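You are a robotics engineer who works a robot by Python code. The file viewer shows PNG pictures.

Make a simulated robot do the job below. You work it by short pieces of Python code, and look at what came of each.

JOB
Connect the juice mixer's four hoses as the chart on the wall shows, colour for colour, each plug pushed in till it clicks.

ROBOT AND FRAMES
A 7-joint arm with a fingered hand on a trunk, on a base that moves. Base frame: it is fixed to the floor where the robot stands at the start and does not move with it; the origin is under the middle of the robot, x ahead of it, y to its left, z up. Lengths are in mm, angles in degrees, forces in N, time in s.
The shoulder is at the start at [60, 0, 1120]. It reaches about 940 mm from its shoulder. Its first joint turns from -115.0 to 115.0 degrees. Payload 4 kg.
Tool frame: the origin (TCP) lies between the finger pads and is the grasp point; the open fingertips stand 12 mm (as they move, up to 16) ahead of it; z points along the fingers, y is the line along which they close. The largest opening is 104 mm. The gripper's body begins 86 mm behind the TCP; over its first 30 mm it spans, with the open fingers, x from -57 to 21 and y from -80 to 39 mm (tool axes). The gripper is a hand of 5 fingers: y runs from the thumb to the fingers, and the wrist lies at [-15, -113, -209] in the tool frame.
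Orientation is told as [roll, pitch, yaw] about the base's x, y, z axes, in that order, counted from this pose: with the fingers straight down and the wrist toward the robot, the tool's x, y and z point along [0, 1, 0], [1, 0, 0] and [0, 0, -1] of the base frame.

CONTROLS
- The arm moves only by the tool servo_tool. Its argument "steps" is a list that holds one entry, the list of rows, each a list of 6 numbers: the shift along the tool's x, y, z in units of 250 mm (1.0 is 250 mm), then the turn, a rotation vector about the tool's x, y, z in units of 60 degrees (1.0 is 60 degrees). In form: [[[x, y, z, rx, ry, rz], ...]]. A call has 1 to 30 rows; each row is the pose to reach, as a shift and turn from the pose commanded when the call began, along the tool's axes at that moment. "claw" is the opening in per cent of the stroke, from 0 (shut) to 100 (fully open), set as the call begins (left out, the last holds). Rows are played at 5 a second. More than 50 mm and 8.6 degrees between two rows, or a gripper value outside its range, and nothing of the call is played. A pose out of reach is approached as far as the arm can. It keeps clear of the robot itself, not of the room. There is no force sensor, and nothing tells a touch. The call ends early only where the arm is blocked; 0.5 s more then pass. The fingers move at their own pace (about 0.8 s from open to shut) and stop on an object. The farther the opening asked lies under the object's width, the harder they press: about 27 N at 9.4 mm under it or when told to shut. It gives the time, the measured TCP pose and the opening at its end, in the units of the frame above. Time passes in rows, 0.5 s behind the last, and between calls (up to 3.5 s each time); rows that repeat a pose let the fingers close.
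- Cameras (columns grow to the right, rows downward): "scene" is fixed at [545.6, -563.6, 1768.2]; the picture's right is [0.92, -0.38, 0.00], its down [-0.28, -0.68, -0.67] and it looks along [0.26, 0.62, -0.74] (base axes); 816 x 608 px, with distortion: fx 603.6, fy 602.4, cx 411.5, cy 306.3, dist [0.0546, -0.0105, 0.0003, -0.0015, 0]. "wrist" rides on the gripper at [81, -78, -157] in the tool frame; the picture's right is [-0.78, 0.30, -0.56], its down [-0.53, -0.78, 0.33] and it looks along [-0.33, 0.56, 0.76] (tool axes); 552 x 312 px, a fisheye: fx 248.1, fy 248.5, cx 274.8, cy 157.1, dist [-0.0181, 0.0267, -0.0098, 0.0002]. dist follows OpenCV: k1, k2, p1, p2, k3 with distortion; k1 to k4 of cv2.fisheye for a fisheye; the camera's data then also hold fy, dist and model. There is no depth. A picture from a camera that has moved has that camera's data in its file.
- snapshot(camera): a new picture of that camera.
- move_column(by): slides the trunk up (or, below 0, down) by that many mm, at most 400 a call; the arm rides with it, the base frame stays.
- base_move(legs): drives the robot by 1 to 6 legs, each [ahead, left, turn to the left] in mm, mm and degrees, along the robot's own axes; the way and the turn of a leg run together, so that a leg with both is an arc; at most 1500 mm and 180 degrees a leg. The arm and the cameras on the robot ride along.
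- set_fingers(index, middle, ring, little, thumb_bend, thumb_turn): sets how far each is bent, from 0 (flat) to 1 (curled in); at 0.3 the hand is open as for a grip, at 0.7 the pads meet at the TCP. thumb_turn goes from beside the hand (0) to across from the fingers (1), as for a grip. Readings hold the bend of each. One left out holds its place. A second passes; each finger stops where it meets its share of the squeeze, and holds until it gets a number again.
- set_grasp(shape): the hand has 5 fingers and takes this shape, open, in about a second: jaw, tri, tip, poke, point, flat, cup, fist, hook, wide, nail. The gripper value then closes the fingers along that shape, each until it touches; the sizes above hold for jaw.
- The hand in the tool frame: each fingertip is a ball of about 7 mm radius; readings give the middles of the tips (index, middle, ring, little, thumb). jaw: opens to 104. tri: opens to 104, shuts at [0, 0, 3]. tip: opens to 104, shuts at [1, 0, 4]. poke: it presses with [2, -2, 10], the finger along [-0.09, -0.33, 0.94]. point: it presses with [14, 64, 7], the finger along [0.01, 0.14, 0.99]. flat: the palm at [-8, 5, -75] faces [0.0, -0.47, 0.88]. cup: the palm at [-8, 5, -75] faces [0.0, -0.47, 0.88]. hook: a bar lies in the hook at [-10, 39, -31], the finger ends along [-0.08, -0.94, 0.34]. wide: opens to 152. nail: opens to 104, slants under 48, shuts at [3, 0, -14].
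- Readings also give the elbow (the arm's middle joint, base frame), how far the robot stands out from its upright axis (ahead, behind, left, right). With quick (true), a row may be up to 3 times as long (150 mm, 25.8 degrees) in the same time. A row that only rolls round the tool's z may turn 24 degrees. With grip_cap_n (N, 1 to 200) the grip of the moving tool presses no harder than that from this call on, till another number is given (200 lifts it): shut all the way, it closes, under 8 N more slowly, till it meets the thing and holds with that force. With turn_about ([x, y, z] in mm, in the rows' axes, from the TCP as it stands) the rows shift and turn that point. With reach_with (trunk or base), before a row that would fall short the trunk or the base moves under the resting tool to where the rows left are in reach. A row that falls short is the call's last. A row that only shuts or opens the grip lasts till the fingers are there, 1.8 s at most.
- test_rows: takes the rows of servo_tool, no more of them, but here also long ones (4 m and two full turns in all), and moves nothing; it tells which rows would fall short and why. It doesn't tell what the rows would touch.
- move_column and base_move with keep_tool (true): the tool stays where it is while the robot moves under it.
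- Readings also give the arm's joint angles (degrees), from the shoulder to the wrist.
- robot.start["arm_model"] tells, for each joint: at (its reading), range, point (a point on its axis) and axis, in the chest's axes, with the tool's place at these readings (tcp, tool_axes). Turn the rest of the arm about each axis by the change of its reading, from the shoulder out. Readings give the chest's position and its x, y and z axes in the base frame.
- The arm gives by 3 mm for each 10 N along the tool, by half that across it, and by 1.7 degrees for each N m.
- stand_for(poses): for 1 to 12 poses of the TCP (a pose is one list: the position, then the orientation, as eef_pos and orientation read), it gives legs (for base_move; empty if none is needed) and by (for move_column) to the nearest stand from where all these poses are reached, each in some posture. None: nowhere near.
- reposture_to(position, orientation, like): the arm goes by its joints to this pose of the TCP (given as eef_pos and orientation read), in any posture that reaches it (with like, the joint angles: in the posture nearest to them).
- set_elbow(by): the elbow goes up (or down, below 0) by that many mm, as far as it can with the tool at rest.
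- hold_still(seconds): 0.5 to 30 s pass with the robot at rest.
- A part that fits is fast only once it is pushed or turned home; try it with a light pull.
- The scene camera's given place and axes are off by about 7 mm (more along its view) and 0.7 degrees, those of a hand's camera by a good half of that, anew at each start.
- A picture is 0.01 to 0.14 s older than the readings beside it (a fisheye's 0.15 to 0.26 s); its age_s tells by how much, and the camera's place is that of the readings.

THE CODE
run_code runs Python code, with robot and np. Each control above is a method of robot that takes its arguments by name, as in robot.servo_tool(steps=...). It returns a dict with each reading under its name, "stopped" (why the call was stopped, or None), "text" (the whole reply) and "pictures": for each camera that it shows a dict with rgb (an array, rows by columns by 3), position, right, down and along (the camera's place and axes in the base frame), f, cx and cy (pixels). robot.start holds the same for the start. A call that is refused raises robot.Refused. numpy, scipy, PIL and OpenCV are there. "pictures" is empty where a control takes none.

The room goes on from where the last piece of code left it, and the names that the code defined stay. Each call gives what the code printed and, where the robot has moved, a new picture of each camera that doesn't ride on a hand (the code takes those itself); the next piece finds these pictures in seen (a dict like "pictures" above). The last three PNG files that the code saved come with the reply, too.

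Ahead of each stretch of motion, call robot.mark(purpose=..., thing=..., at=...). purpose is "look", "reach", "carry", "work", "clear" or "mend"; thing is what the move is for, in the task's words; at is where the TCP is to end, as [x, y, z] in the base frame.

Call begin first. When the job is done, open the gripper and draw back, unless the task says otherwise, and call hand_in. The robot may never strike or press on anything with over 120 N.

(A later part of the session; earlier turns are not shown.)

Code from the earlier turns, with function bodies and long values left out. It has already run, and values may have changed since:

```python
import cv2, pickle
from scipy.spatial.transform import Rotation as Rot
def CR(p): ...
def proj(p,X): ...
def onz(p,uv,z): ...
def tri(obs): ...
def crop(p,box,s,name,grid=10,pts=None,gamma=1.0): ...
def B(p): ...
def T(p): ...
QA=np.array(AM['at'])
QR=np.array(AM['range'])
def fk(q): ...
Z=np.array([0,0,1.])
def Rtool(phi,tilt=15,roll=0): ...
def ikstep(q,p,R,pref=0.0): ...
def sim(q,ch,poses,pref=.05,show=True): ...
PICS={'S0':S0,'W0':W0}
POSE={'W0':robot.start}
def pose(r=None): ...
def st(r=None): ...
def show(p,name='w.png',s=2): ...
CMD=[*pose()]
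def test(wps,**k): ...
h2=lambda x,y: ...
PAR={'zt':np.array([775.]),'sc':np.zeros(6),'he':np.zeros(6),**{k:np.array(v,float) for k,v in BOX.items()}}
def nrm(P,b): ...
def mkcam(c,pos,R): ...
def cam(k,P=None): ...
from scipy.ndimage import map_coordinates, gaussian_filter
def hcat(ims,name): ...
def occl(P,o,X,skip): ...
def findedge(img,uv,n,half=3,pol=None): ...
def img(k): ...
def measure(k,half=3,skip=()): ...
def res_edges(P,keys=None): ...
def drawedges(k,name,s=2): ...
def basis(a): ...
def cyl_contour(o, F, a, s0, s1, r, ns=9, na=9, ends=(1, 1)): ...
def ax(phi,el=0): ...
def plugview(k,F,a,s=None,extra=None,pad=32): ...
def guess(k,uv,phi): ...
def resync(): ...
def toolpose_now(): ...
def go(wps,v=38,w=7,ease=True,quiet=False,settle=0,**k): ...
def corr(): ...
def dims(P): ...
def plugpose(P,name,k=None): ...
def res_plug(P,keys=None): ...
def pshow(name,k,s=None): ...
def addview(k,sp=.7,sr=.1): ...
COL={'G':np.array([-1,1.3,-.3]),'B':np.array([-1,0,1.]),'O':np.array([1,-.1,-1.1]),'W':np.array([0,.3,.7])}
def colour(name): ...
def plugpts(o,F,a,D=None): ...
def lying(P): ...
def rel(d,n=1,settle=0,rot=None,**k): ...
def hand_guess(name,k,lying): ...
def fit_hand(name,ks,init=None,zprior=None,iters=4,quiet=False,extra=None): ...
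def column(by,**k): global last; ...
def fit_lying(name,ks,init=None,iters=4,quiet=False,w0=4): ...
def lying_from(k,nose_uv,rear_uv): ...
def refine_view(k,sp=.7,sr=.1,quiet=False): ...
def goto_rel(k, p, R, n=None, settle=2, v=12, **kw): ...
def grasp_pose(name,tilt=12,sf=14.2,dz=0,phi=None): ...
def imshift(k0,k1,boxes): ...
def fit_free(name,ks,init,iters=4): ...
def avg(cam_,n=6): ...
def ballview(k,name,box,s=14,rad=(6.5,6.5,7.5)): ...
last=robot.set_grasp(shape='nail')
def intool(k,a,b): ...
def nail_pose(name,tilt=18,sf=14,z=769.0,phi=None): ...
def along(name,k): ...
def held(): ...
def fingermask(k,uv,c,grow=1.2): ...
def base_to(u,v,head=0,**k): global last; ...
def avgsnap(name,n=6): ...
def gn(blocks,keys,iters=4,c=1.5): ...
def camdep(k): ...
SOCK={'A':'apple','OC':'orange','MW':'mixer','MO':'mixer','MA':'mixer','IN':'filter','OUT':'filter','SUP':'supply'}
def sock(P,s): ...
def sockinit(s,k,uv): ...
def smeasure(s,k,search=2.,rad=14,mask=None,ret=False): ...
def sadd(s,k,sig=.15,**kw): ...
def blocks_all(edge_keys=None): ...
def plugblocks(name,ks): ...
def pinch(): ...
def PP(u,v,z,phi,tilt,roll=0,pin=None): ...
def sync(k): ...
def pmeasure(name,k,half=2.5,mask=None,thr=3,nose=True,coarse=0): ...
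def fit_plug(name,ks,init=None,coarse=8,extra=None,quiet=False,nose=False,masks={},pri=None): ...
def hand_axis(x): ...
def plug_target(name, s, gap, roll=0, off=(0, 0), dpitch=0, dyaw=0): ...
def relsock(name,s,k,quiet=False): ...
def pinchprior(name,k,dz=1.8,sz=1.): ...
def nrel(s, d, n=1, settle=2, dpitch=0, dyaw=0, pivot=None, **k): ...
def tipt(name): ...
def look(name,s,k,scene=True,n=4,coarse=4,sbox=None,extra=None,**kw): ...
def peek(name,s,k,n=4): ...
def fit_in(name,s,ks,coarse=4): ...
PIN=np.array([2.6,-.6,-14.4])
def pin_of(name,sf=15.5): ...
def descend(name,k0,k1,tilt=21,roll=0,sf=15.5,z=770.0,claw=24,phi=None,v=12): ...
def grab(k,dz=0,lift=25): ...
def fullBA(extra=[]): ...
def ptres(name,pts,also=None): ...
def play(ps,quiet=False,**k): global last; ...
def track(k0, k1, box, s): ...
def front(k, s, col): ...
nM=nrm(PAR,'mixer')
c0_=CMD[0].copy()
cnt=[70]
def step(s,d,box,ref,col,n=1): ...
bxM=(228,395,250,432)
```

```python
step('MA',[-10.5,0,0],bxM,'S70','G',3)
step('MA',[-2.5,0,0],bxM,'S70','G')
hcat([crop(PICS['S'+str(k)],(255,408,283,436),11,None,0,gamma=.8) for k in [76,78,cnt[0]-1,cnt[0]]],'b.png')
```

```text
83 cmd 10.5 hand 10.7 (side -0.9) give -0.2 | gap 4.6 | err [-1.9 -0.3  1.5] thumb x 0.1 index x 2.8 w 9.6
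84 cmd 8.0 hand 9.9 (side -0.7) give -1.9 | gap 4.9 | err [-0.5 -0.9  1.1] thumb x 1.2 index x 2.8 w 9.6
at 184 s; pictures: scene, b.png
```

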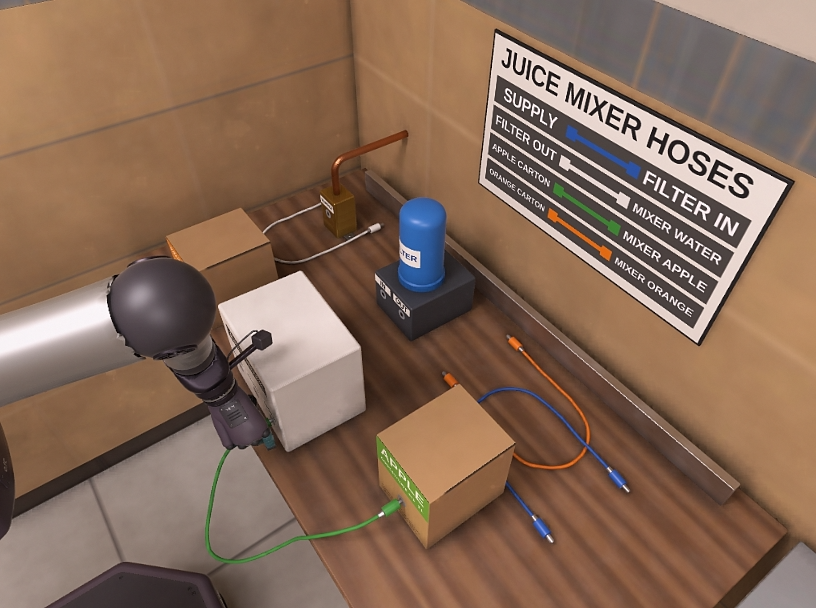

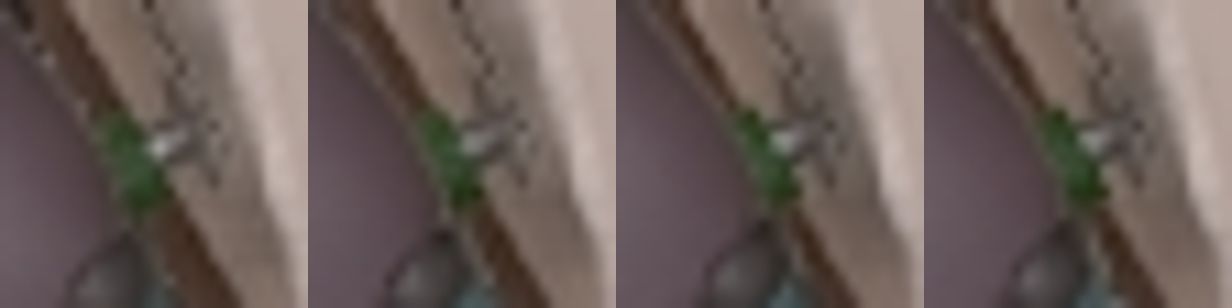

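```python
robot.mark(purpose='clear',thing='green hose plug in the mixer',at=B([480,-40,900]).tolist())
nrel('MA',[2.2,0,0],1,settle=0,quiet=True)
nrel('MA',[0,0,0],1,settle=0,claw=30,quiet=True)
p,R=CMD
go([(p-R[:,2]*24+B([-3,0,0]),R),PP(478,-45,885,20,22,12)],v=20,w=5,settle=2); avgsnap('85',4); refine_view('W85')
PAR['GM']=np.array([*T(sock(PAR,'MA')-nM*6),-2.2,0])
fit_in('GM','MA',['W85','S85']); hcat([pshow('GM','W85'),pshow('GM','S85')],'a.png'); show(PICS['W85'])
```

```text
t 188.2 TCP(T) [478.54 -41.11 870.7 ] ori [21.9, 12.1, -57.1] w 32.0 stopped None 
 q [21.4, 67.7, 34.4, 130.7, 48.3, -62.7, 23.0] elbow [ 431.35 -190.14 1369.5 ] base [ 70.57 -73.79] 13.3 chest z 1237.2
 err(T) [-1.45  0.63 -0.16] rot [ 0.06  0.13 -0.43] tips [2.4, 23.3, -13.9] [2.2, -23.9, -15.4]
W85 d [ 0.55 -0.64 -0.86 -0.01  0.04 -0.16] 44 0.13
nose tip rel. socket: depth 7.7 left -0.3 up 0.9 | yaw 0.7 pitch 1.8
at 188 s; pictures: scene, a.png, w.png
```

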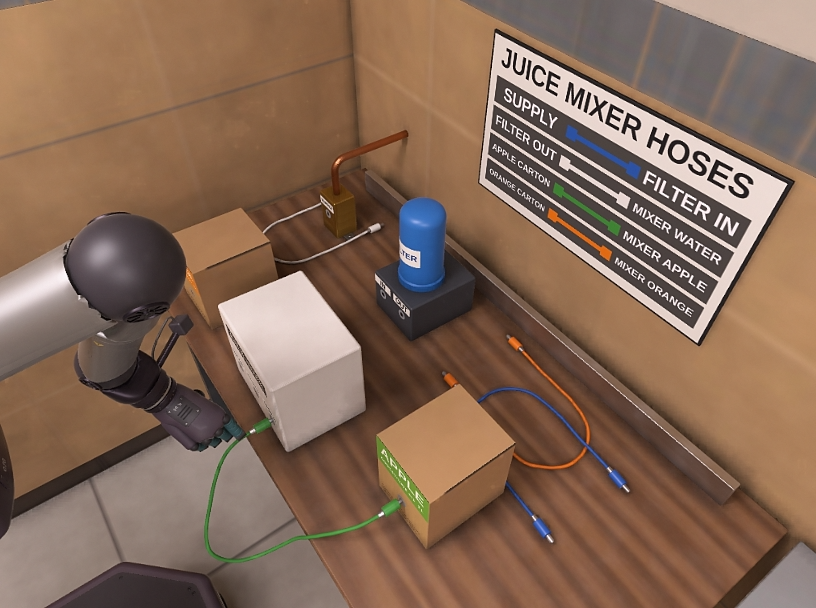

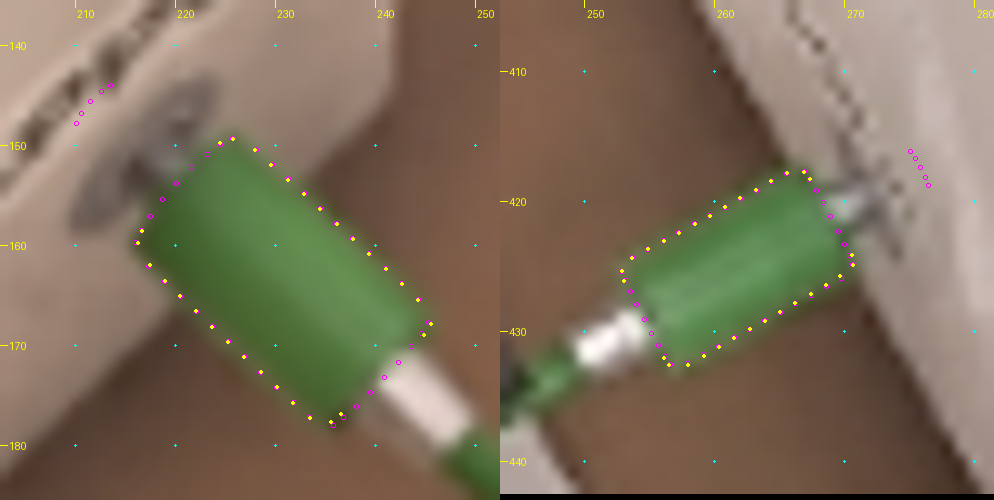

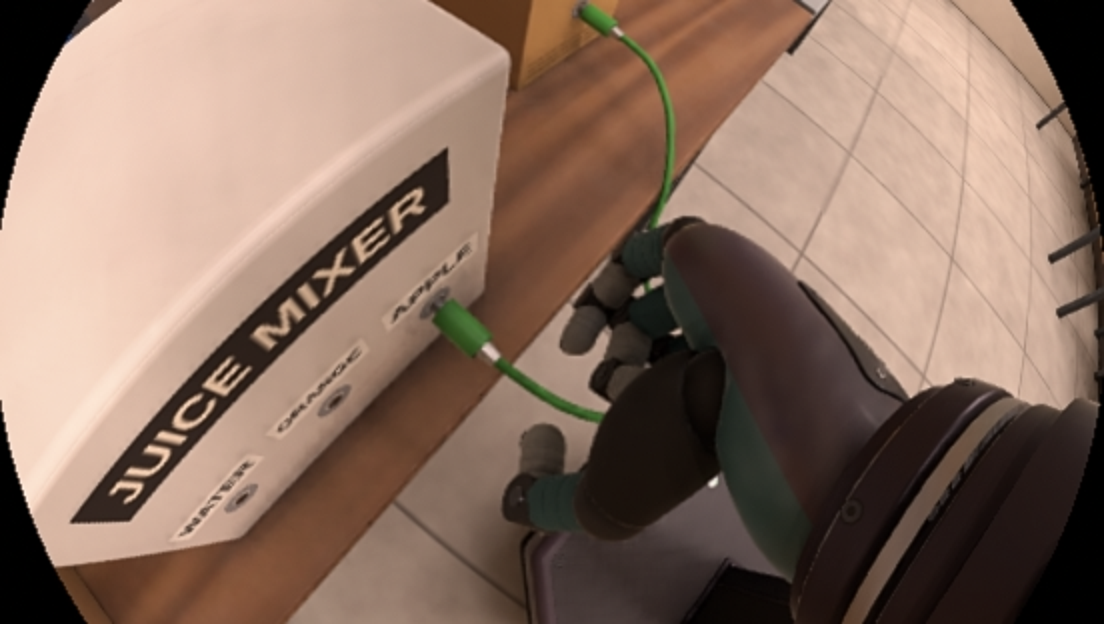

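```python
c=cam('S85')
print('leg foot',T(onz(c,(226,432),0)),T(onz(c,(236,427),0)),'wall foot',T(onz(c,(150,447),0)),T(onz(c,(205,417),0)))
fit_plug('W1',['S0','W10','W2'],lying_from('S0',(383,223.5),(366,231.5)))
hcat([pshow('W1',k) for k in ['S0','W10','W2']],'a.png')
pts=[h2(*q) for q in [(256,405),(255,440),(253,480),(249,510),(236,531),(212,539),(187,530),(173,508),(170,480),(173,440),(178,402)]]
Pw=T(onz(cam('W32'),np.array(pts),767)); print(Pw,np.linalg.norm(np.diff(Pw,axis=0),axis=1).sum())
print('ledge',T(onz(c,(724,504),763)),T(onz(c,(366,190),763)))
print('pipe',[T(tri([(cam('S0'),a),(cam('W2'),h2(*b))])[0]) for a,b in [((335.5,192),(473,96)),((339,160),(500,50)),((407,133),(611,44))]])
print('cartridge top',T(tri([(cam('S0'),(422.5,211)),(cam('W32'),h2(408,378))])[0]))
# chest corner seen at two stands
def inchest(k,uv):
    cc=cam(k); P=POSE[k]; A=np.array(P['chest axes']); return mkcam(cc,A@(cc['position']-P['chest position']),A@CR(cc)),uv
crop(PICS['S1'],(0,300,200,600),3,'b.png',20); crop(PICS['S56'],(0,400,200,608),4,'c.png',20)
```

```text
leg foot [539.34 533.91   0.  ] [573.83 532.4    0.  ] wall foot [320.79 624.38   0.  ] [506.47 628.95   0.  ]
W1 [1045.66  343.98  770.03    0.14    0.52] sd [0.47 0.44 0.43 1.54 0.96] rms [0.59, 0.26, 0.38] n [30, 30, 27]
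[[1019.37  342.82  767.  ]
 [ 951.49  339.25  767.  ]
 [ 876.49  339.17  767.  ]
 [ 821.2   345.46  767.  ]
 [ 781.42  370.36  767.  ]
 [ 763.06  417.76  767.  ]
 [ 774.6   469.16  767.  ]
 [ 812.    500.45  767.  ]
 [ 863.38  510.68  767.  ]
 [ 939.89  512.23  767.  ]
 [1015.48  511.85  767.  ]] 602.3274427447418
ledge [1120.94 -619.13  763.  ] [1106.51  496.54  763.  ]
pipe [array([960.37, 395.28, 879.69]), array([990.93, 419.24, 940.93]), array([1178.96,  404.9 ,  958.98])]
cartridge top [ 973.25   55.84 1036.79]
at 188 s; pictures: a.png, b.png, c.png
```

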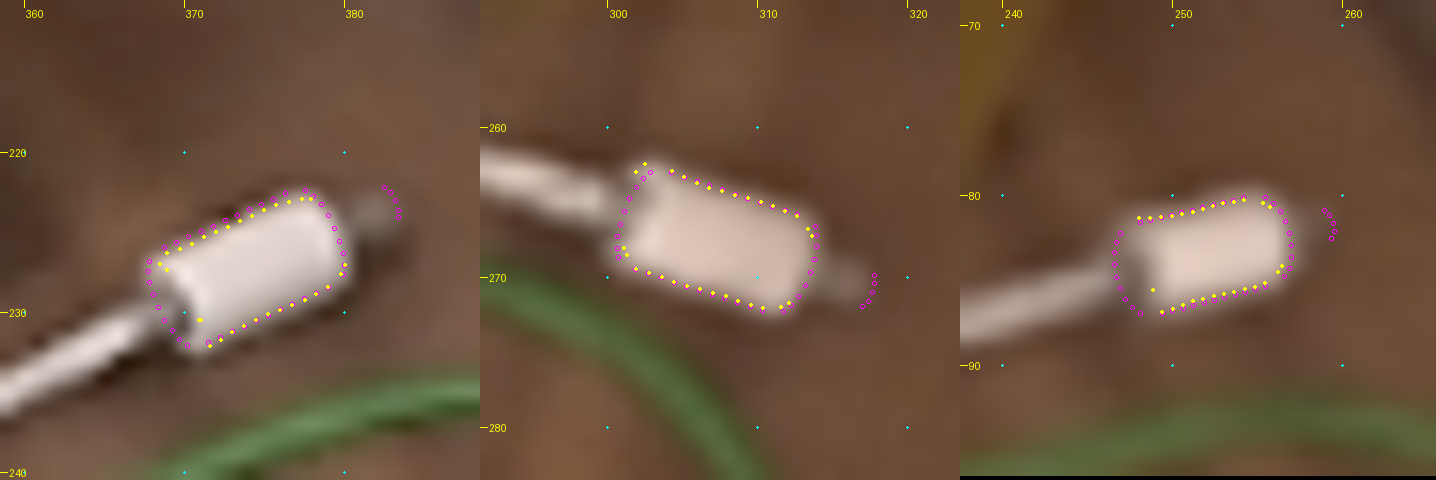

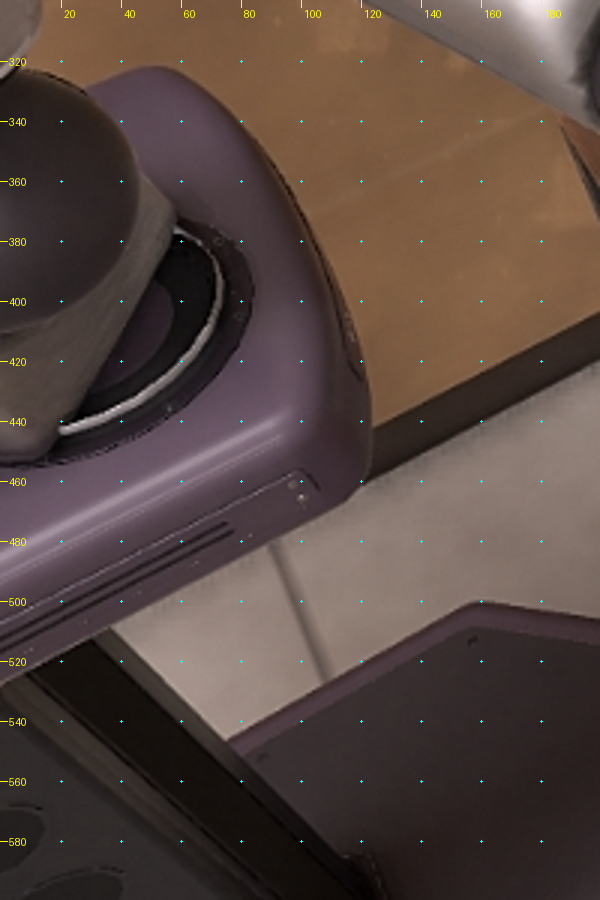

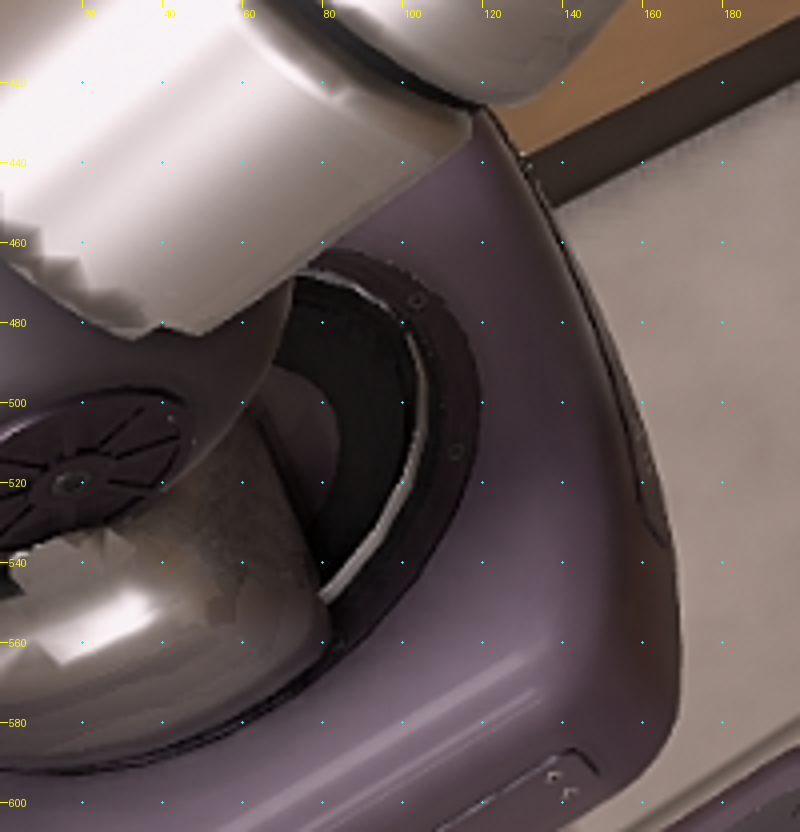

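```python
robot.mark(purpose='reach',thing='white hose plug',at=PP(1032.5,344,770,162,-5)[0].tolist())
sync('W85')
wps=[PP(485,-35,1000,40,18,6),PP(540,-10,1130,85,10)]
test(wps,v=42); go(wps,v=42,claw=28)
base_to(290,212)
wps=[PP(920,305,1100,135,2),PP(1028,312,1000,162,-5)]
test(wps)
```

```text
12 rows: every row is in reach
fingertips at the last pose, as now bent (base frame): [[549.0, 118.0, 1130.0], [526.0, 97.0, 1161.0], [524.0, 80.0, 1166.0], [525.0, 68.0, 1171.0], [502.0, 111.0, 1131.0]]
t 191.3 TCP(T) [ 538.09   -9.3  1117.1 ] ori [10.0, -0.4, 8.3] w 29.3 stopped None 
 q [40.7, 13.5, 49.0, 128.9, 112.3, -8.3, -102.8] elbow [ 192.04 -126.67 1574.3 ] base [ 70.57 -73.79] 13.3 chest z 1235.0
 err(T) [-2.5   0.82  1.73] rot [-0.04 -0.4  -0.05] tips [2.1, 21.1, -14.8] [1.1, -22.3, -15.0]
t 193.9 TCP(T) [ 752.48  293.38 1116.4 ] ori [10.0, -0.3, 9.1] w 29.3 stopped None 
 q [40.6, 13.5, 48.9, 129.0, 112.2, -8.3, -102.7] elbow [ 407.52  169.79 1574.8 ] base [282.79 222.82] 14.5 chest z 1235.6
13 rows: would fall short: row 8, 9, 10, 11, 12, 13 (row 8: joint 7 at its end (1 is at the shoulder); short by 27.0 mm and 7.0 degrees; another posture of the arm reaches the last pose; with reach_with the robot looks for a place from which the rows are in reach)
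fingertips at the last pose, as now bent (base frame): [[931.0, 561.0, 1000.0], [937.0, 536.0, 1034.0], [952.0, 532.0, 1043.0], [962.0, 530.0, 1051.0], [927.0, 517.0, 1001.0]]
at 194 s; pictures: scene
```

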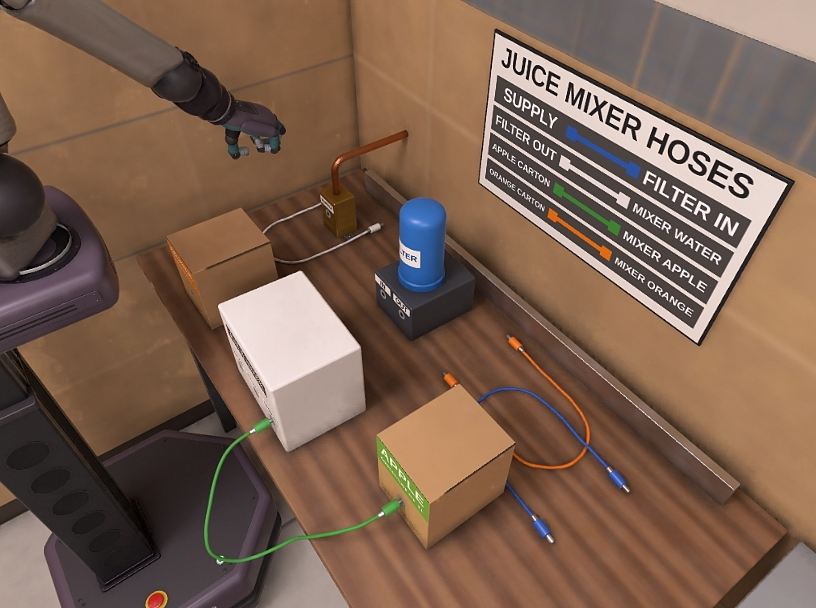

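```python
import inspect
print(PIN)
print(QR, QA)
print(last.keys())
avgsnap('86',3)
show(PICS['S86'],'s.png',2); show(PICS['W86'],'w.png',2)
st()
```

```text
[  2.6  -0.6 -14.4]
[[-112.  112.]
 [ -18.  155.]
 [-147.  147.]
 [   2.  152.]
 [-164.  164.]
 [-115.  115.]
 [-172.  172.]] [ 38.08  11.4  -15.54 100.83  41.95  51.63 -74.7 ]
dict_keys(['stopped', 'text', 'time', 'eef_pos', 'orientation', 'gripper_width', 'shape', 'bend', 'fingertips', 'joint angles', 'elbow', 'trunk travel left (down, up)', 'robot x, y, heading', 'stands out', 'chest position', 'chest axes', 'pictures'])
t 193.9 TCP(T) [ 752.48  293.38 1116.4 ] ori [10.0, -0.3, 9.1] w 29.3 stopped None 
 q [40.6, 13.5, 48.9, 129.0, 112.2, -8.3, -102.7] elbow [ 407.52  169.79 1574.8 ] base [282.79 222.82] 14.5 chest z 1235.6
at 194 s; pictures: s.png, w.png
```

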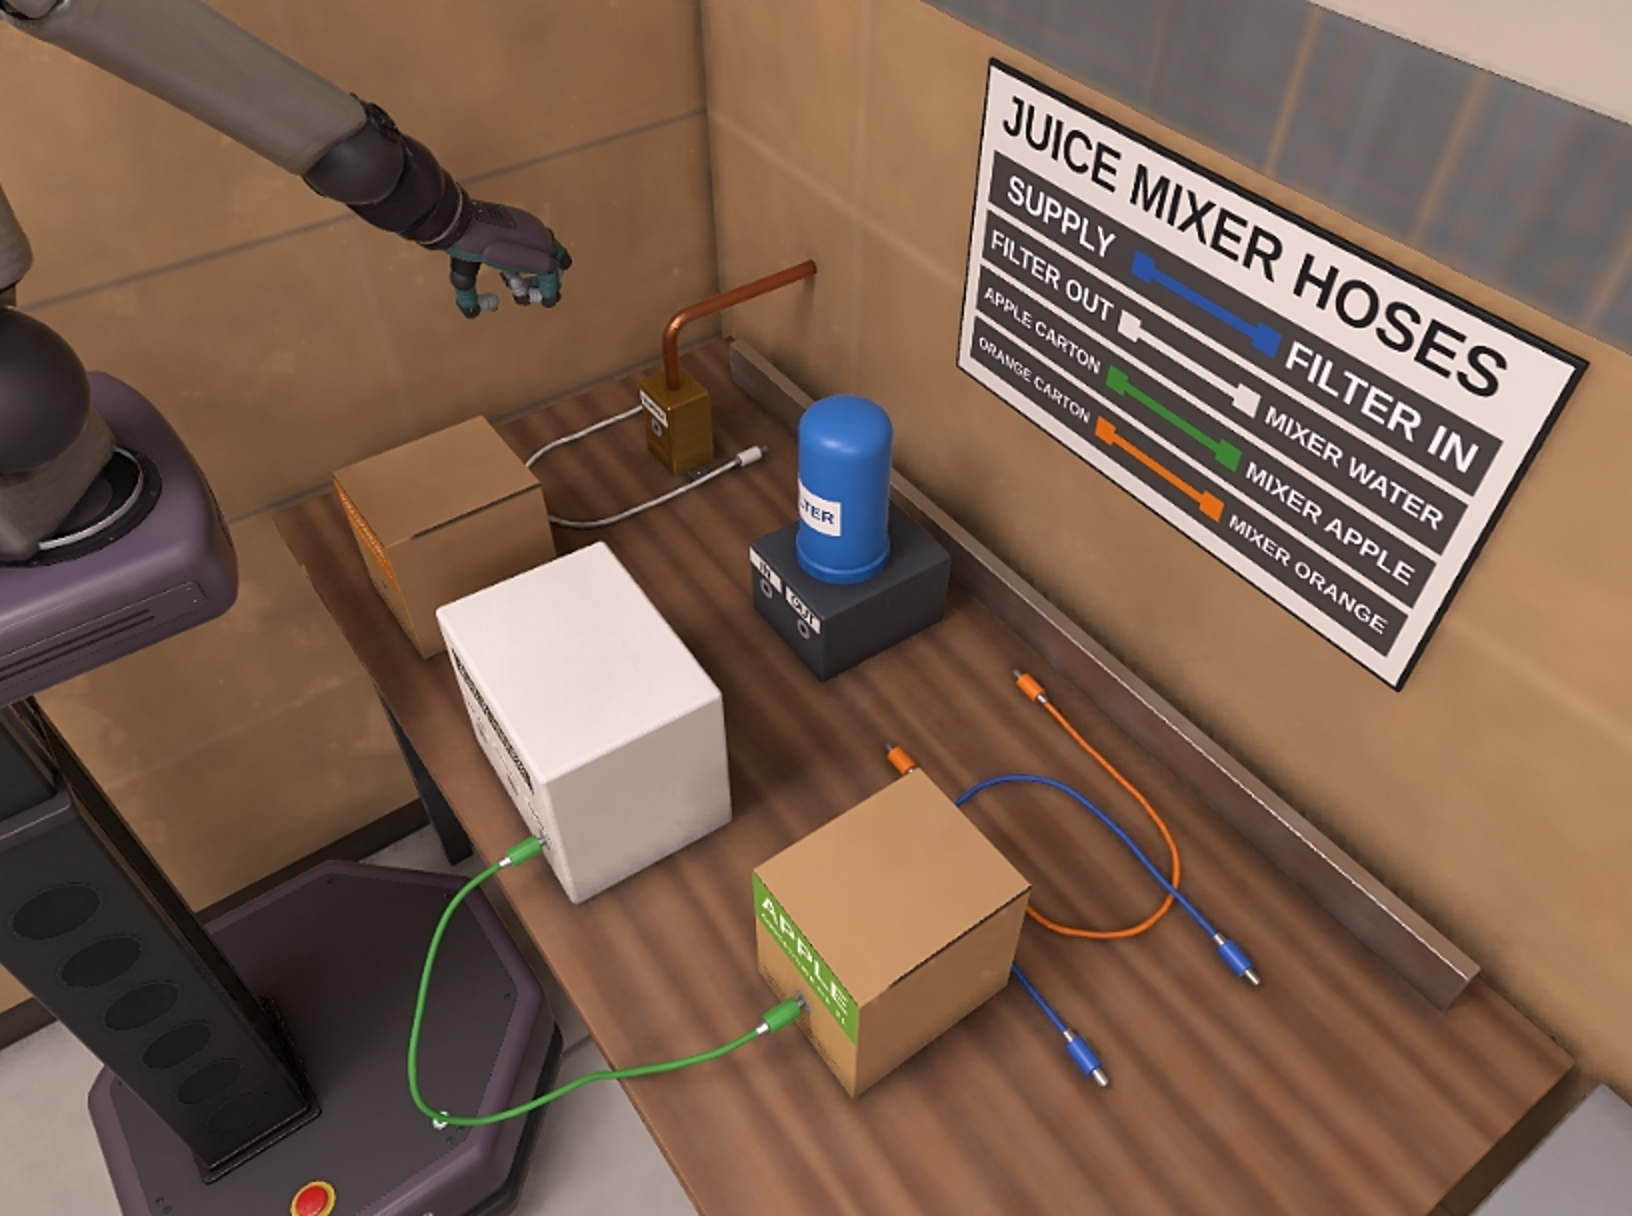

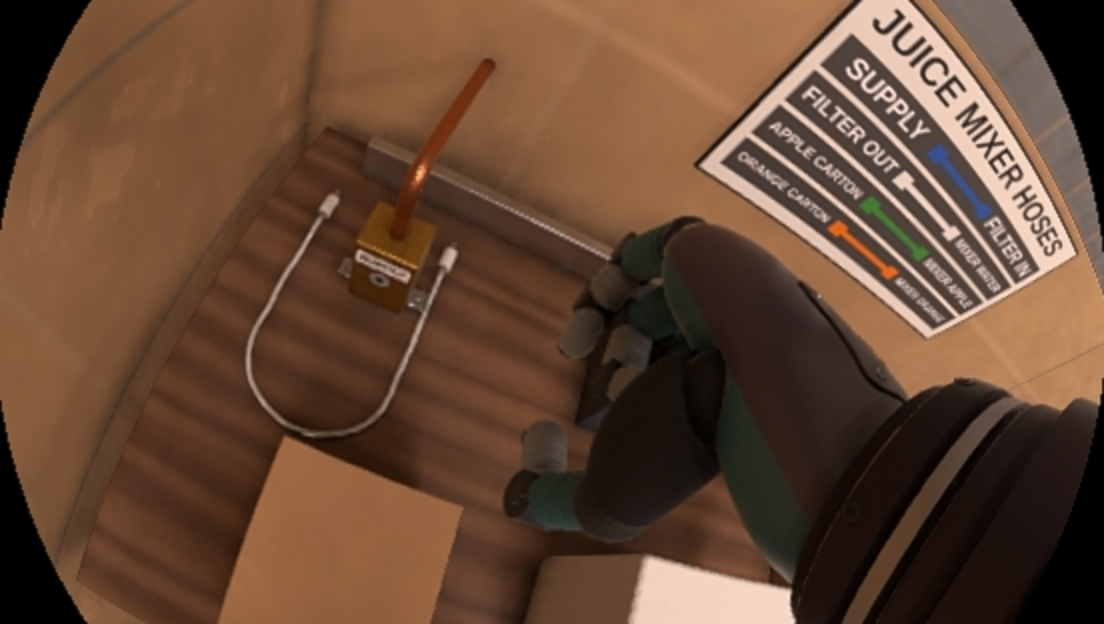

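```python
cp=np.array(last['chest position']); cR=np.array(last['chest axes']).T if np.array(last['chest axes']).shape==(3,3) else None
print(cp,last['chest axes'],last['trunk travel left (down, up)'])
q0=np.array(last['joint angles']); p0,R0,_=fk(q0); print(T(cp+cR@p0), T(pose()[0]))
for dz in (0,-130):
    print('dz',dz)
    ch=(cp+Z*dz,cR)
    qg=np.array([-8,67,14,48,28,71,-81.])
    p,R=PP(1028,312,1000,162,-5)
    for it in range(6): qg,e=ikstep(qg,cR.T@(p-ch[0]),cR.T@R,.05)
    print('good',np.round(qg),e)
    sim(qg,ch,[('h2',*PP(1028,312,860,162,-5)),('g',*PP(1032.5,344,770,162,-5)),('pl',*PP(950,200,780,175,-5)),('up',*PP(900,200,950,150,5)),('t90',*PP(880,200,950,90,15)),('t0',*PP(920,200,880,0,21)),('g2',*PP(950,200,770,0,21))])
    sim(q0,ch,[('a',*PP(900,300,1120+dz,86,10)),('b',*PP(980,305,1100+dz,110,5)),('c',*PP(1028,312,1000,162,-5))])
for w in ([PP(900,300,1120,86,10)],[PP(900,300,1120,86,10),PP(980,305,1100,110,5),PP(1028,312,1000,162,-5)]):
    print(test(w))
```

```text
[ 226.8  282.  1235.6] [[0.9692, 0.2462, -0.0011], [-0.2462, 0.9692, -0.0007], [0.0008, 0.0009, 1.0]] [-815.0, 175.0]
[ 750.93  293.16 1117.23] [ 752.48  293.38 1116.4 ]
dz 0
good [  9.  73.  18.  43.  22.  53. -90.] 2.6283610764731847e-06
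h2 q [  9.  91.  25.  32.  15.  49. -94.] err 0.0 0.0 elbow [ 691.  171. 1228.] wrist [ 994.  204. 1055.]
g q [  1. 110.  24.   3.  16.  56. -92.] err 138.5 138.5 elbow [ 673.  223. 1114.] wrist [994. 231. 974.]
pl q [  23.   97.   27.   37.   12.   55. -118.] err 0.0 0.0 elbow [ 668.   95. 1195.] wrist [941.  88. 975.]
up q [ 34.  66.  30.  75.  16.  40. -90.] err 0.0 0.0 elbow [ 615.   50. 1376.] wrist [ 873.   85. 1142.]
t90 q [ 41.  60.  36. 101.  24.  -6. -48.] err 0.0 0.0 elbow [ 578.   29. 1409.] wrist [ 767.  133. 1134.]
t0 q [  3.  71.  18.  82.  93. -54.  -9.] err 0.0 0.0 elbow [ 675.  212. 1351.] wrist [ 834.  313. 1055.]
g2 q [ -1.  89.  14.  62.  93. -51. -11.] err 0.0 0.0 elbow [ 695.  232. 1241.] wrist [864. 313. 945.]
a q [  36.   43.   55.  101.  104.  -28. -110.] err 0.0 0.0 elbow [ 540.   85. 1492.] wrist [ 784.  257. 1309.]
b q [  36.   67.   70.   78.  109.  -40. -158.] err 0.0 0.0 elbow [ 608.   36. 1370.] wrist [ 886.  234. 1292.]
c q [  15.  100.  119.   28.   92.  -73. -172.] err 266.0 266.0 elbow [ 680.  140. 1178.] wrist [1023.  202. 1204.]
dz -130
good [  8.  62.  17.  41.  22.  64. -83.] 2.119275704701889e-06
h2 q [ 12.  75.  25.  43.  14.  52. -88.] err 0.0 0.0 elbow [ 677.  161. 1198.] wrist [ 994.  204. 1055.]
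g q [  8.  87.  28.  35.  11.  48. -88.] err 0.0 0.0 elbow [ 692.  181. 1125.] wrist [998. 236. 965.]
pl q [  28.   79.   32.   54.    7.   55. -110.] err 0.0 0.0 elbow [ 652.   68. 1172.] wrist [941.  88. 975.]
up q [ 35.  52.  33.  77.  15.  50. -82.] err 0.0 0.0 elbow [ 573.   67. 1320.] wrist [ 873.   85. 1142.]
t90 q [ 35.  38.  28. 104.  29.  10. -39.] err 0.0 0.0 elbow [ 523.  104. 1382.] wrist [ 767.  133. 1134.]
t0 q [-52.  81. -73.  89.  49.  40.  82.] err 0.0 0.0 elbow [ 555.  498. 1158.] wrist [ 834.  313. 1055.]
g2 q [-41.  85. -54.  76.  25.  31. 106.] err 0.0 0.0 elbow [ 606.  454. 1135.] wrist [864. 313. 945.]
a q [  36.   43.   55.  101.  104.  -28. -110.] err 0.0 0.0 elbow [ 540.   85. 1362.] wrist [ 784.  257. 1179.]
b q [  36.   67.   70.   78.  109.  -40. -158.] err 0.0 0.0 elbow [ 608.   36. 1240.] wrist [ 886.  234. 1162.]
c q [  14.   89.  122.   26.   91.  -83. -172.] err 247.4 247.4 elbow [ 686.  145. 1114.] wrist [1019.  204. 1203.]
6 rows: every row is in reach
fingertips at the last pose, as now bent (base frame): [[828.0, 502.0, 1120.0], [806.0, 481.0, 1150.0], [806.0, 464.0, 1156.0], [807.0, 452.0, 1161.0], [785.0, 494.0, 1121.0]]
None
17 rows: would fall short: row 10, 11, 12, 13, 14, 15, 16, 17 (row 10: joint 7 at its end (1 is at the shoulder); short by 3.0 mm and 2.0 degrees; another posture of the arm reaches the last pose; with reach_with the robot looks for a place from which the rows are in reach)
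fingertips at the last pose, as now bent (base frame): [[931.0, 561.0, 1000.0], [937.0, 536.0, 1034.0], [952.0, 532.0, 1043.0], [962.0, 530.0, 1051.0], [927.0, 517.0, 1001.0]]
None
at 194 s; pictures: scene
```

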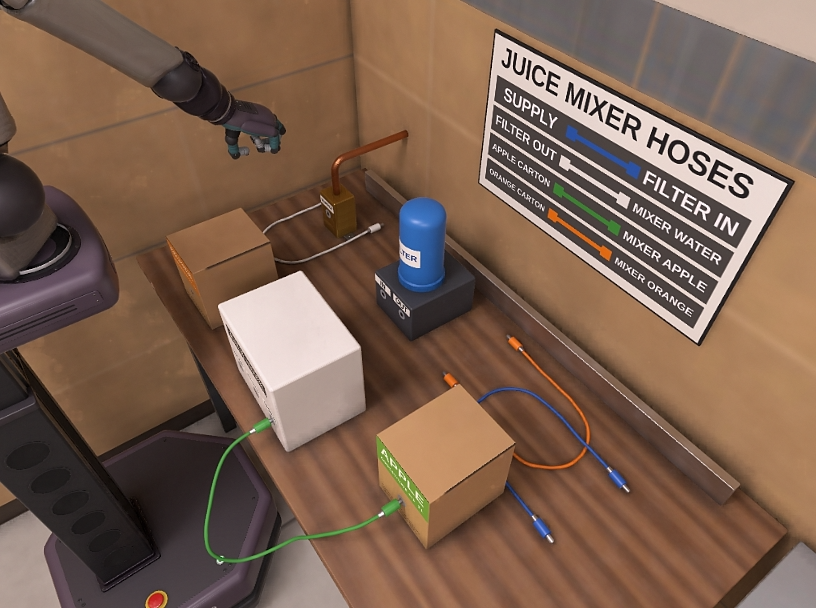

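```python
def chest(): return np.array(last['chest position']), np.array(last['chest axes']).T
def ik_like(p,R,like,ch=None,pref=.05):
    cp,cR=ch or chest(); q=np.array(like,float)
    for it in range(6): q,e=ikstep(q,cR.T@(p-cp),cR.T@R,pref)
    return q,e
def jpath(qa,qb,n=10,ch=None):
    cp,cR=ch or chest()
    for t in np.linspace(0,1,n+1):
        p,R,P=fk(qa+(qb-qa)*t); f=lambda x:np.round(T(cp+cR@x))
        print('%.1f'%t,'tcp',f(p),'wrist',f(P[5]),'elbow',f(P[3]),'cam',f(p+R@[81,-78,-157]),'fing',f(p+R@[0,65,-50]))
p,R=PP(1028,305,1090,162,-5)
qg,e=ik_like(p,R,[9,65,25,43,20,55,-90],pref=0); print(np.round(qg),e)
jpath(q0,qg)
def ori_of(R):
    R0=np.array([[0,1,0],[1,0,0],[0,0,-1.]]).T
    return Rot.from_matrix(R@R0.T).as_euler('xyz',degrees=True)
print(ori_of(pose()[1]),last['orientation'])
```

```text
[ 11.  65.  21.  43.  18.  60. -84.] 2.0777064979923122e-13
0.0 tcp [ 751.  293. 1117.] wrist [ 633.  250. 1320.] elbow [ 408.  171. 1576.] cam [ 676.  351. 1286.] fing [ 815.  280. 1167.]
0.1 tcp [ 815.  318. 1151.] wrist [ 678.  246. 1332.] elbow [ 435.  156. 1567.] cam [ 711.  354. 1310.] fing [ 873.  310. 1208.]
0.2 tcp [ 869.  338. 1181.] wrist [ 723.  239. 1341.] elbow [ 463.  145. 1556.] cam [ 743.  351. 1327.] fing [ 920.  334. 1245.]
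0.3 tcp [ 912.  352. 1203.] wrist [ 765.  231. 1346.] elbow [ 491.  137. 1542.] cam [ 772.  345. 1335.] fing [ 957.  353. 1271.]
0.4 tcp [ 947.  361. 1214.] wrist [ 806.  221. 1346.] elbow [ 519.  132. 1525.] cam [ 799.  335. 1335.] fing [ 986.  368. 1286.]
0.5 tcp [ 975.  365. 1213.] wrist [ 845.  212. 1343.] elbow [ 547.  130. 1506.] cam [ 824.  324. 1327.] fing [1008.  379. 1287.]
0.6 tcp [ 996.  364. 1201.] wrist [ 882.  204. 1336.] elbow [ 573.  132. 1485.] cam [ 847.  311. 1312.] fing [1024.  387. 1274.]
0.7 tcp [1011.  358. 1178.] wrist [ 915.  198. 1326.] elbow [ 598.  137. 1462.] cam [ 868.  298. 1292.] fing [1035.  390. 1249.]
0.8 tcp [1022.  346. 1147.] wrist [ 945.  194. 1313.] elbow [ 621.  146. 1437.] cam [ 887.  284. 1270.] fing [1043.  389. 1214.]
0.9 tcp [1029.  328. 1112.] wrist [ 971.  194. 1300.] elbow [ 641.  156. 1410.] cam [ 904.  271. 1247.] fing [1047.  381. 1171.]
1.0 tcp [1032.  304. 1076.] wrist [ 994.  197. 1285.] elbow [ 658.  169. 1382.] cam [ 918.  259. 1225.] fing [1048.  368. 1126.]
[20.06  0.24  4.  ] [10.0, -0.3, 9.1]
at 194 s; pictures: none, as the robot has not moved
```

```python
import types
used=set()
def names(co):
    s=set(co.co_names)
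    for c in co.co_consts:
        if isinstance(c,types.CodeType): s|=names(c)
    return s
G=globals()
for n,f in list(G.items()):
    if isinstance(f,types.FunctionType) and f.__globals__ is G:
        for m in names(f.__code__):
            if m in G and not isinstance(G[m],(types.FunctionType,types.ModuleType,type)): used.add((m))
print(sorted(used))
print({n:sorted(names(G[n].__code__)) for n in ['pose','Rtool','PP','WP','test','go','play','sync']})
R0=np.array([[0,1,0],[1,0,0],[0,0,-1.]]).T
print(ori_of(pose()[1]),last['orientation'])
print([n for n,f in G.items() if isinstance(f,types.FunctionType) and 'R0' in names(f.__code__)])
print(np.round(Rtool(0,0,0),3), np.round(CMD[1]-pose()[1],3))
```

```text
['AM', 'BOX', 'CMD', 'COL', 'EDG', 'HER', 'HEp', 'HM', 'IMG', 'JA', 'JP', 'KEEP', 'LOG', 'MEAN', 'NOM', 'OBS', 'PAR', 'PE', 'PICS', 'PIN', 'PL', 'POSE', 'PRI', 'QA', 'QR', 'R0', 'RT', 'S0', 'SD', 'SOBS', 'SOCK', 'TIPOBS', 'TPC', 'U', 'Z', 'c0_', 'cnt', 'last', 'robot', 'views', 'x', 'zt']
{'pose': ['array', 'float', 'last', 'np', 'o2R'], 'Rtool': ['B', 'T', 'Z', 'array', 'cos', 'cross', 'np', 'radians', 'rod', 'sin'], 'PP': ['B', 'PIN', 'Rtool'], 'WP': ['B', 'Rtool'], 'test': ['int', 'len', 'linspace', 'np', 'path', 'print', 'robot', 'rows', 'test_rows'], 'go': ['path', 'play'], 'play': ['CMD', 'LOG', 'Rot', 'T', 'append', 'as_rotvec', 'copy', 'degrees', 'from_matrix', 'items', 'last', 'len', 'linalg', 'norm', 'np', 'pose', 'print', 'range', 'robot', 'rows', 'servo_tool', 'st'], 'sync': ['CMD', 'PAR', 'tp']}
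[10.  -0.3  9.1] [10.0, -0.3, 9.1]
['o2R', 'R2o']
[[ 0.97  0.23  0.  ]
 [ 0.23 -0.97  0.  ]
 [ 0.    0.   -1.  ]] [[ 0.  0. -0.]
 [-0. -0.  0.]
 [ 0. -0.  0.]]
at 194 s; pictures: none, as the robot has not moved
```

```python
p,R=PP(1028,305,1090,162,-5)
robot.mark(purpose='reach',thing='white hose plug',at=[float(t) for t in PP(1032.5,344,770,162,-5)[0]])
last=robot.reposture_to(position=[float(t) for t in p],orientation=[float(t) for t in ori_of(R)],like=[float(t) for t in qg]); st(); resync()
if last['stopped'] is None and np.linalg.norm(pose()[0]-p)<10:
    column(-130); st(); resync()
    avgsnap('87',3); show(PICS['W87'],'w.png',2)
```

```text
t 197.7 TCP(T) [1032.65  303.77 1074.4 ] ori [-5.0, 0.3, 85.4] w 29.3 stopped None 
 q [10.5, 64.6, 20.2, 43.8, 18.6, 59.5, -84.4] elbow [ 653.33  168.81 1384.6 ] base [282.94 223.  ] 14.5 chest z 1235.4
t 199.9 TCP(T) [1032.27  304.79  947.2 ] ori [-5.0, 0.3, 85.4] w 29.3 stopped None 
 q [11.0, 64.8, 21.7, 43.7, 17.0, 59.4, -83.8] elbow [ 656.09  167.02 1253.  ] base [282.94 223.  ] 14.5 chest z 1105.7
t 199.9 TCP(T) [1032.27  304.79  947.2 ] ori [-5.0, 0.3, 85.4] w 29.3 stopped None 
 q [11.0, 64.8, 21.7, 43.7, 17.0, 59.4, -83.8] elbow [ 656.09  167.02 1253.  ] base [282.94 223.  ] 14.5 chest z 1105.7
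at 200 s; pictures: scene, w.png
```

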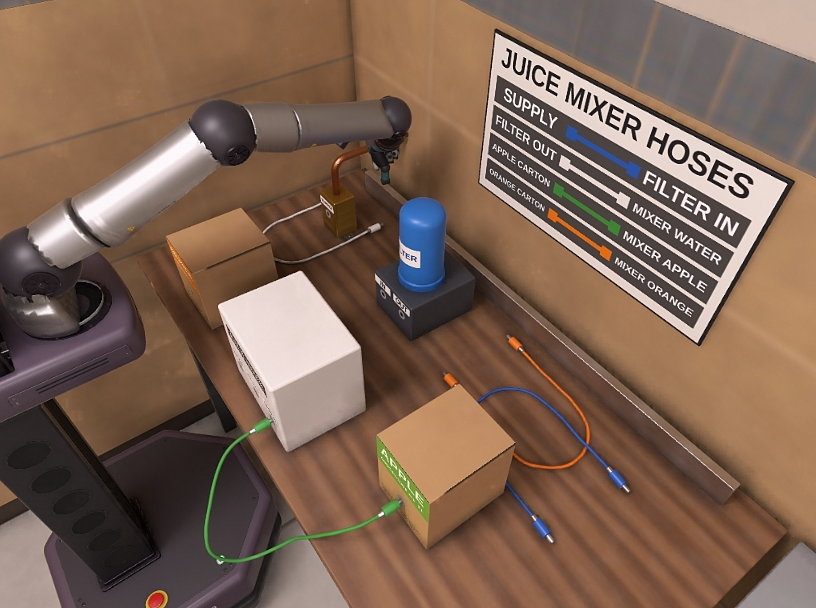

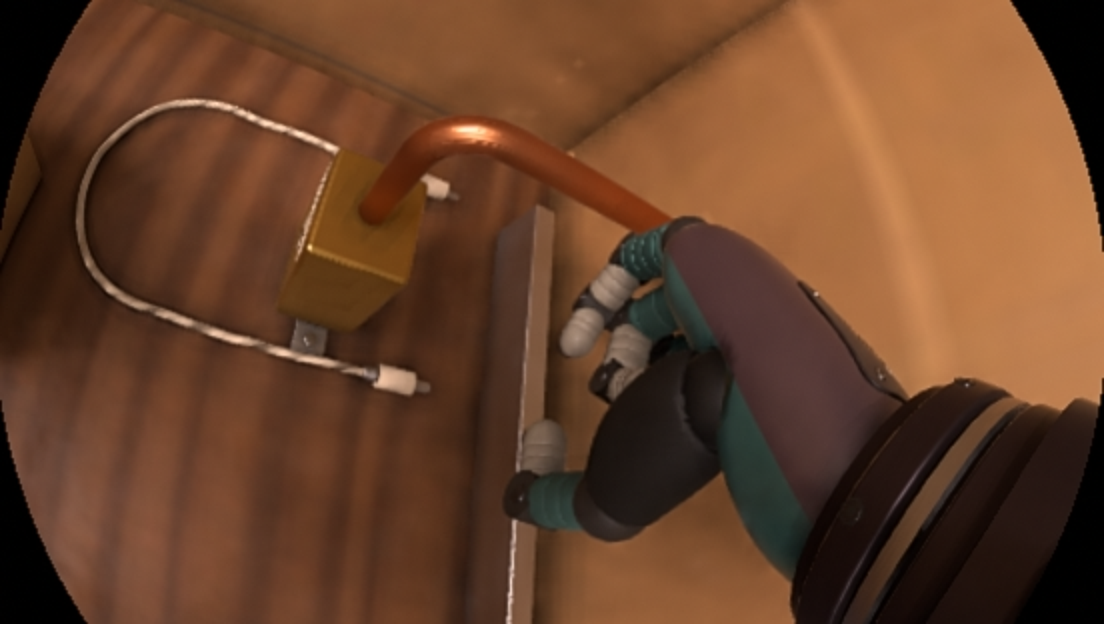

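```python
refine_view('W87'); print(PAR['W1'])
fit_plug('W1',['W87','S87'])
print(pin_of('W1',13.3))
c=cam('W87')
for nm,uv in dict(ledge_foot=(236,190),ledge_top_front=(263,190),ledge_top_back=(273,190)).items(): print(nm,[np.round(T(onz(c,uv,z))) for z in (763,800,820)])
F,a=plugpose(PAR,'W1','W87'); uv=proj(c,plugpts(c['position'],F,a,dims(PAR))[0])
crop(c,(150,150,250,220),9,'a.png',10,uv)
print(np.array(last['fingertips']))
```

```text
W87 d [ 0.22  0.27  0.41  0.02 -0.01 -0.01] 18 0.12
[1045.66  343.98  770.03    0.14    0.52]
W1 [1046.47  344.11  769.95    0.36    0.86] sd [0.33 0.34 0.44 1.21 0.99] rms [0.39, 0.47] n [30, 30]
[1033.17  344.03  769.95]
ledge_foot [array([1100.,  361.,  763.]), array([1080.,  349.,  800.]), array([1070.,  343.,  820.])]
ledge_top_front [array([1153.,  373.,  763.]), array([1127.,  360.,  800.]), array([1113.,  353.,  820.])]
ledge_top_back [array([1174.,  378.,  763.]), array([1146.,  364.,  800.]), array([1131.,  357.,  820.])]
[[  2.1  21.1 -14.8]
 [ -9.7  -4.4 -47.5]
 [-24.9  -7.  -55.3]
 [-36.6  -8.5 -61.9]
 [  1.1 -22.3 -15. ]]
at 200 s; pictures: a.png
```

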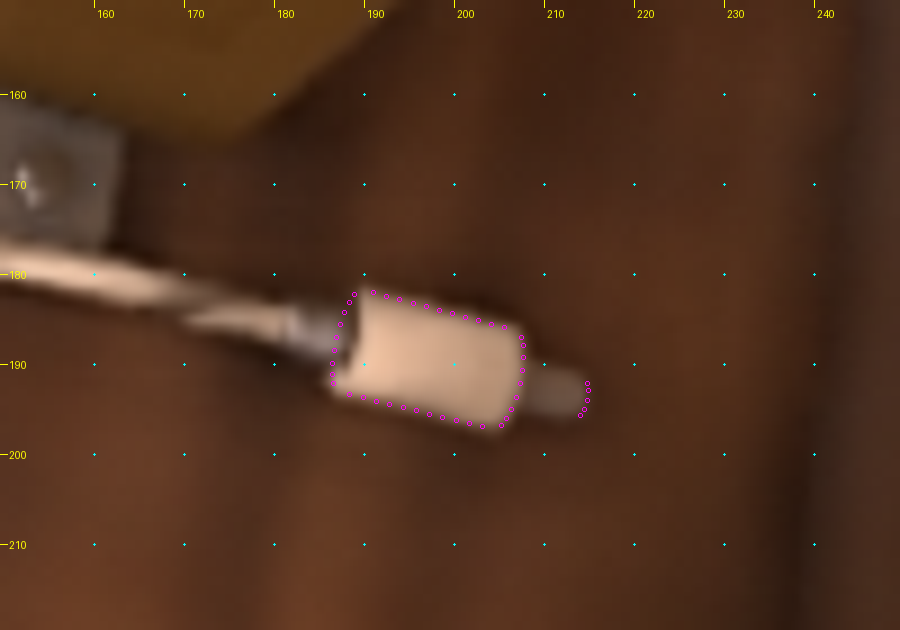

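```python
print([np.round(T(onz(c,(176,165),763))),np.round(T(onz(c,(140,155),763))),np.round(T(onz(c,(202,139),868))),np.round(T(onz(c,(212,92),868)))])
sync('W87')
wps=[PP(1030,310,860,165,-8),PP(1032,338,815,168,-9),PP(1033,344,800,168,-9)]
test(wps)
go(wps,v=25,w=4,settle=2,claw=26)
avgsnap('88',3); refine_view('W88'); fit_plug('W1',['W88']); along('W1','W88'); show(PICS['W88'],'w.png',2)
crop(PICS['S88'],(320,130,440,270),7,'s.png',20)
```

```text
[array([997., 373., 763.]), array([942., 371., 763.]), array([995., 373., 868.]), array([994., 437., 868.])]
6 rows: every row is in reach
fingertips at the last pose, as now bent (base frame): [[925.0, 595.0, 798.0], [931.0, 570.0, 832.0], [946.0, 567.0, 843.0], [956.0, 567.0, 851.0], [926.0, 551.0, 799.0]]
t 202.1 TCP(T) [1038.16  343.47  785.5 ] ori [-8.9, -0.4, 91.3] w 26.2 stopped None 
 q [8.1, 81.7, 24.9, 39.4, 15.8, 48.0, -96.5] elbow [ 688.13  177.3  1156.6 ] base [282.94 223.  ] 14.4 chest z 1105.9
 err(T) [ 0.32 -0.11 -0.68] rot [ 0.41  0.01 -0.05] tips [1.6, 19.7, -12.5] [2.4, -21.0, -14.2]
W88 d [ 0.1   0.38  1.46  0.01  0.01 -0.02] 27 0.21
W1 [1044.52  344.17  771.55    0.66    0.09] sd [0.44 0.24 0.39 0.8  0.97] rms [0.13] n [26]
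tips rel. plug front (along, left, up): index,thumb [[-5.1, 20.3, 27.7], [-15.2, -19.1, 29.0]] z [799.2 800.5]
at 202 s; pictures: scene, w.png, s.png
```

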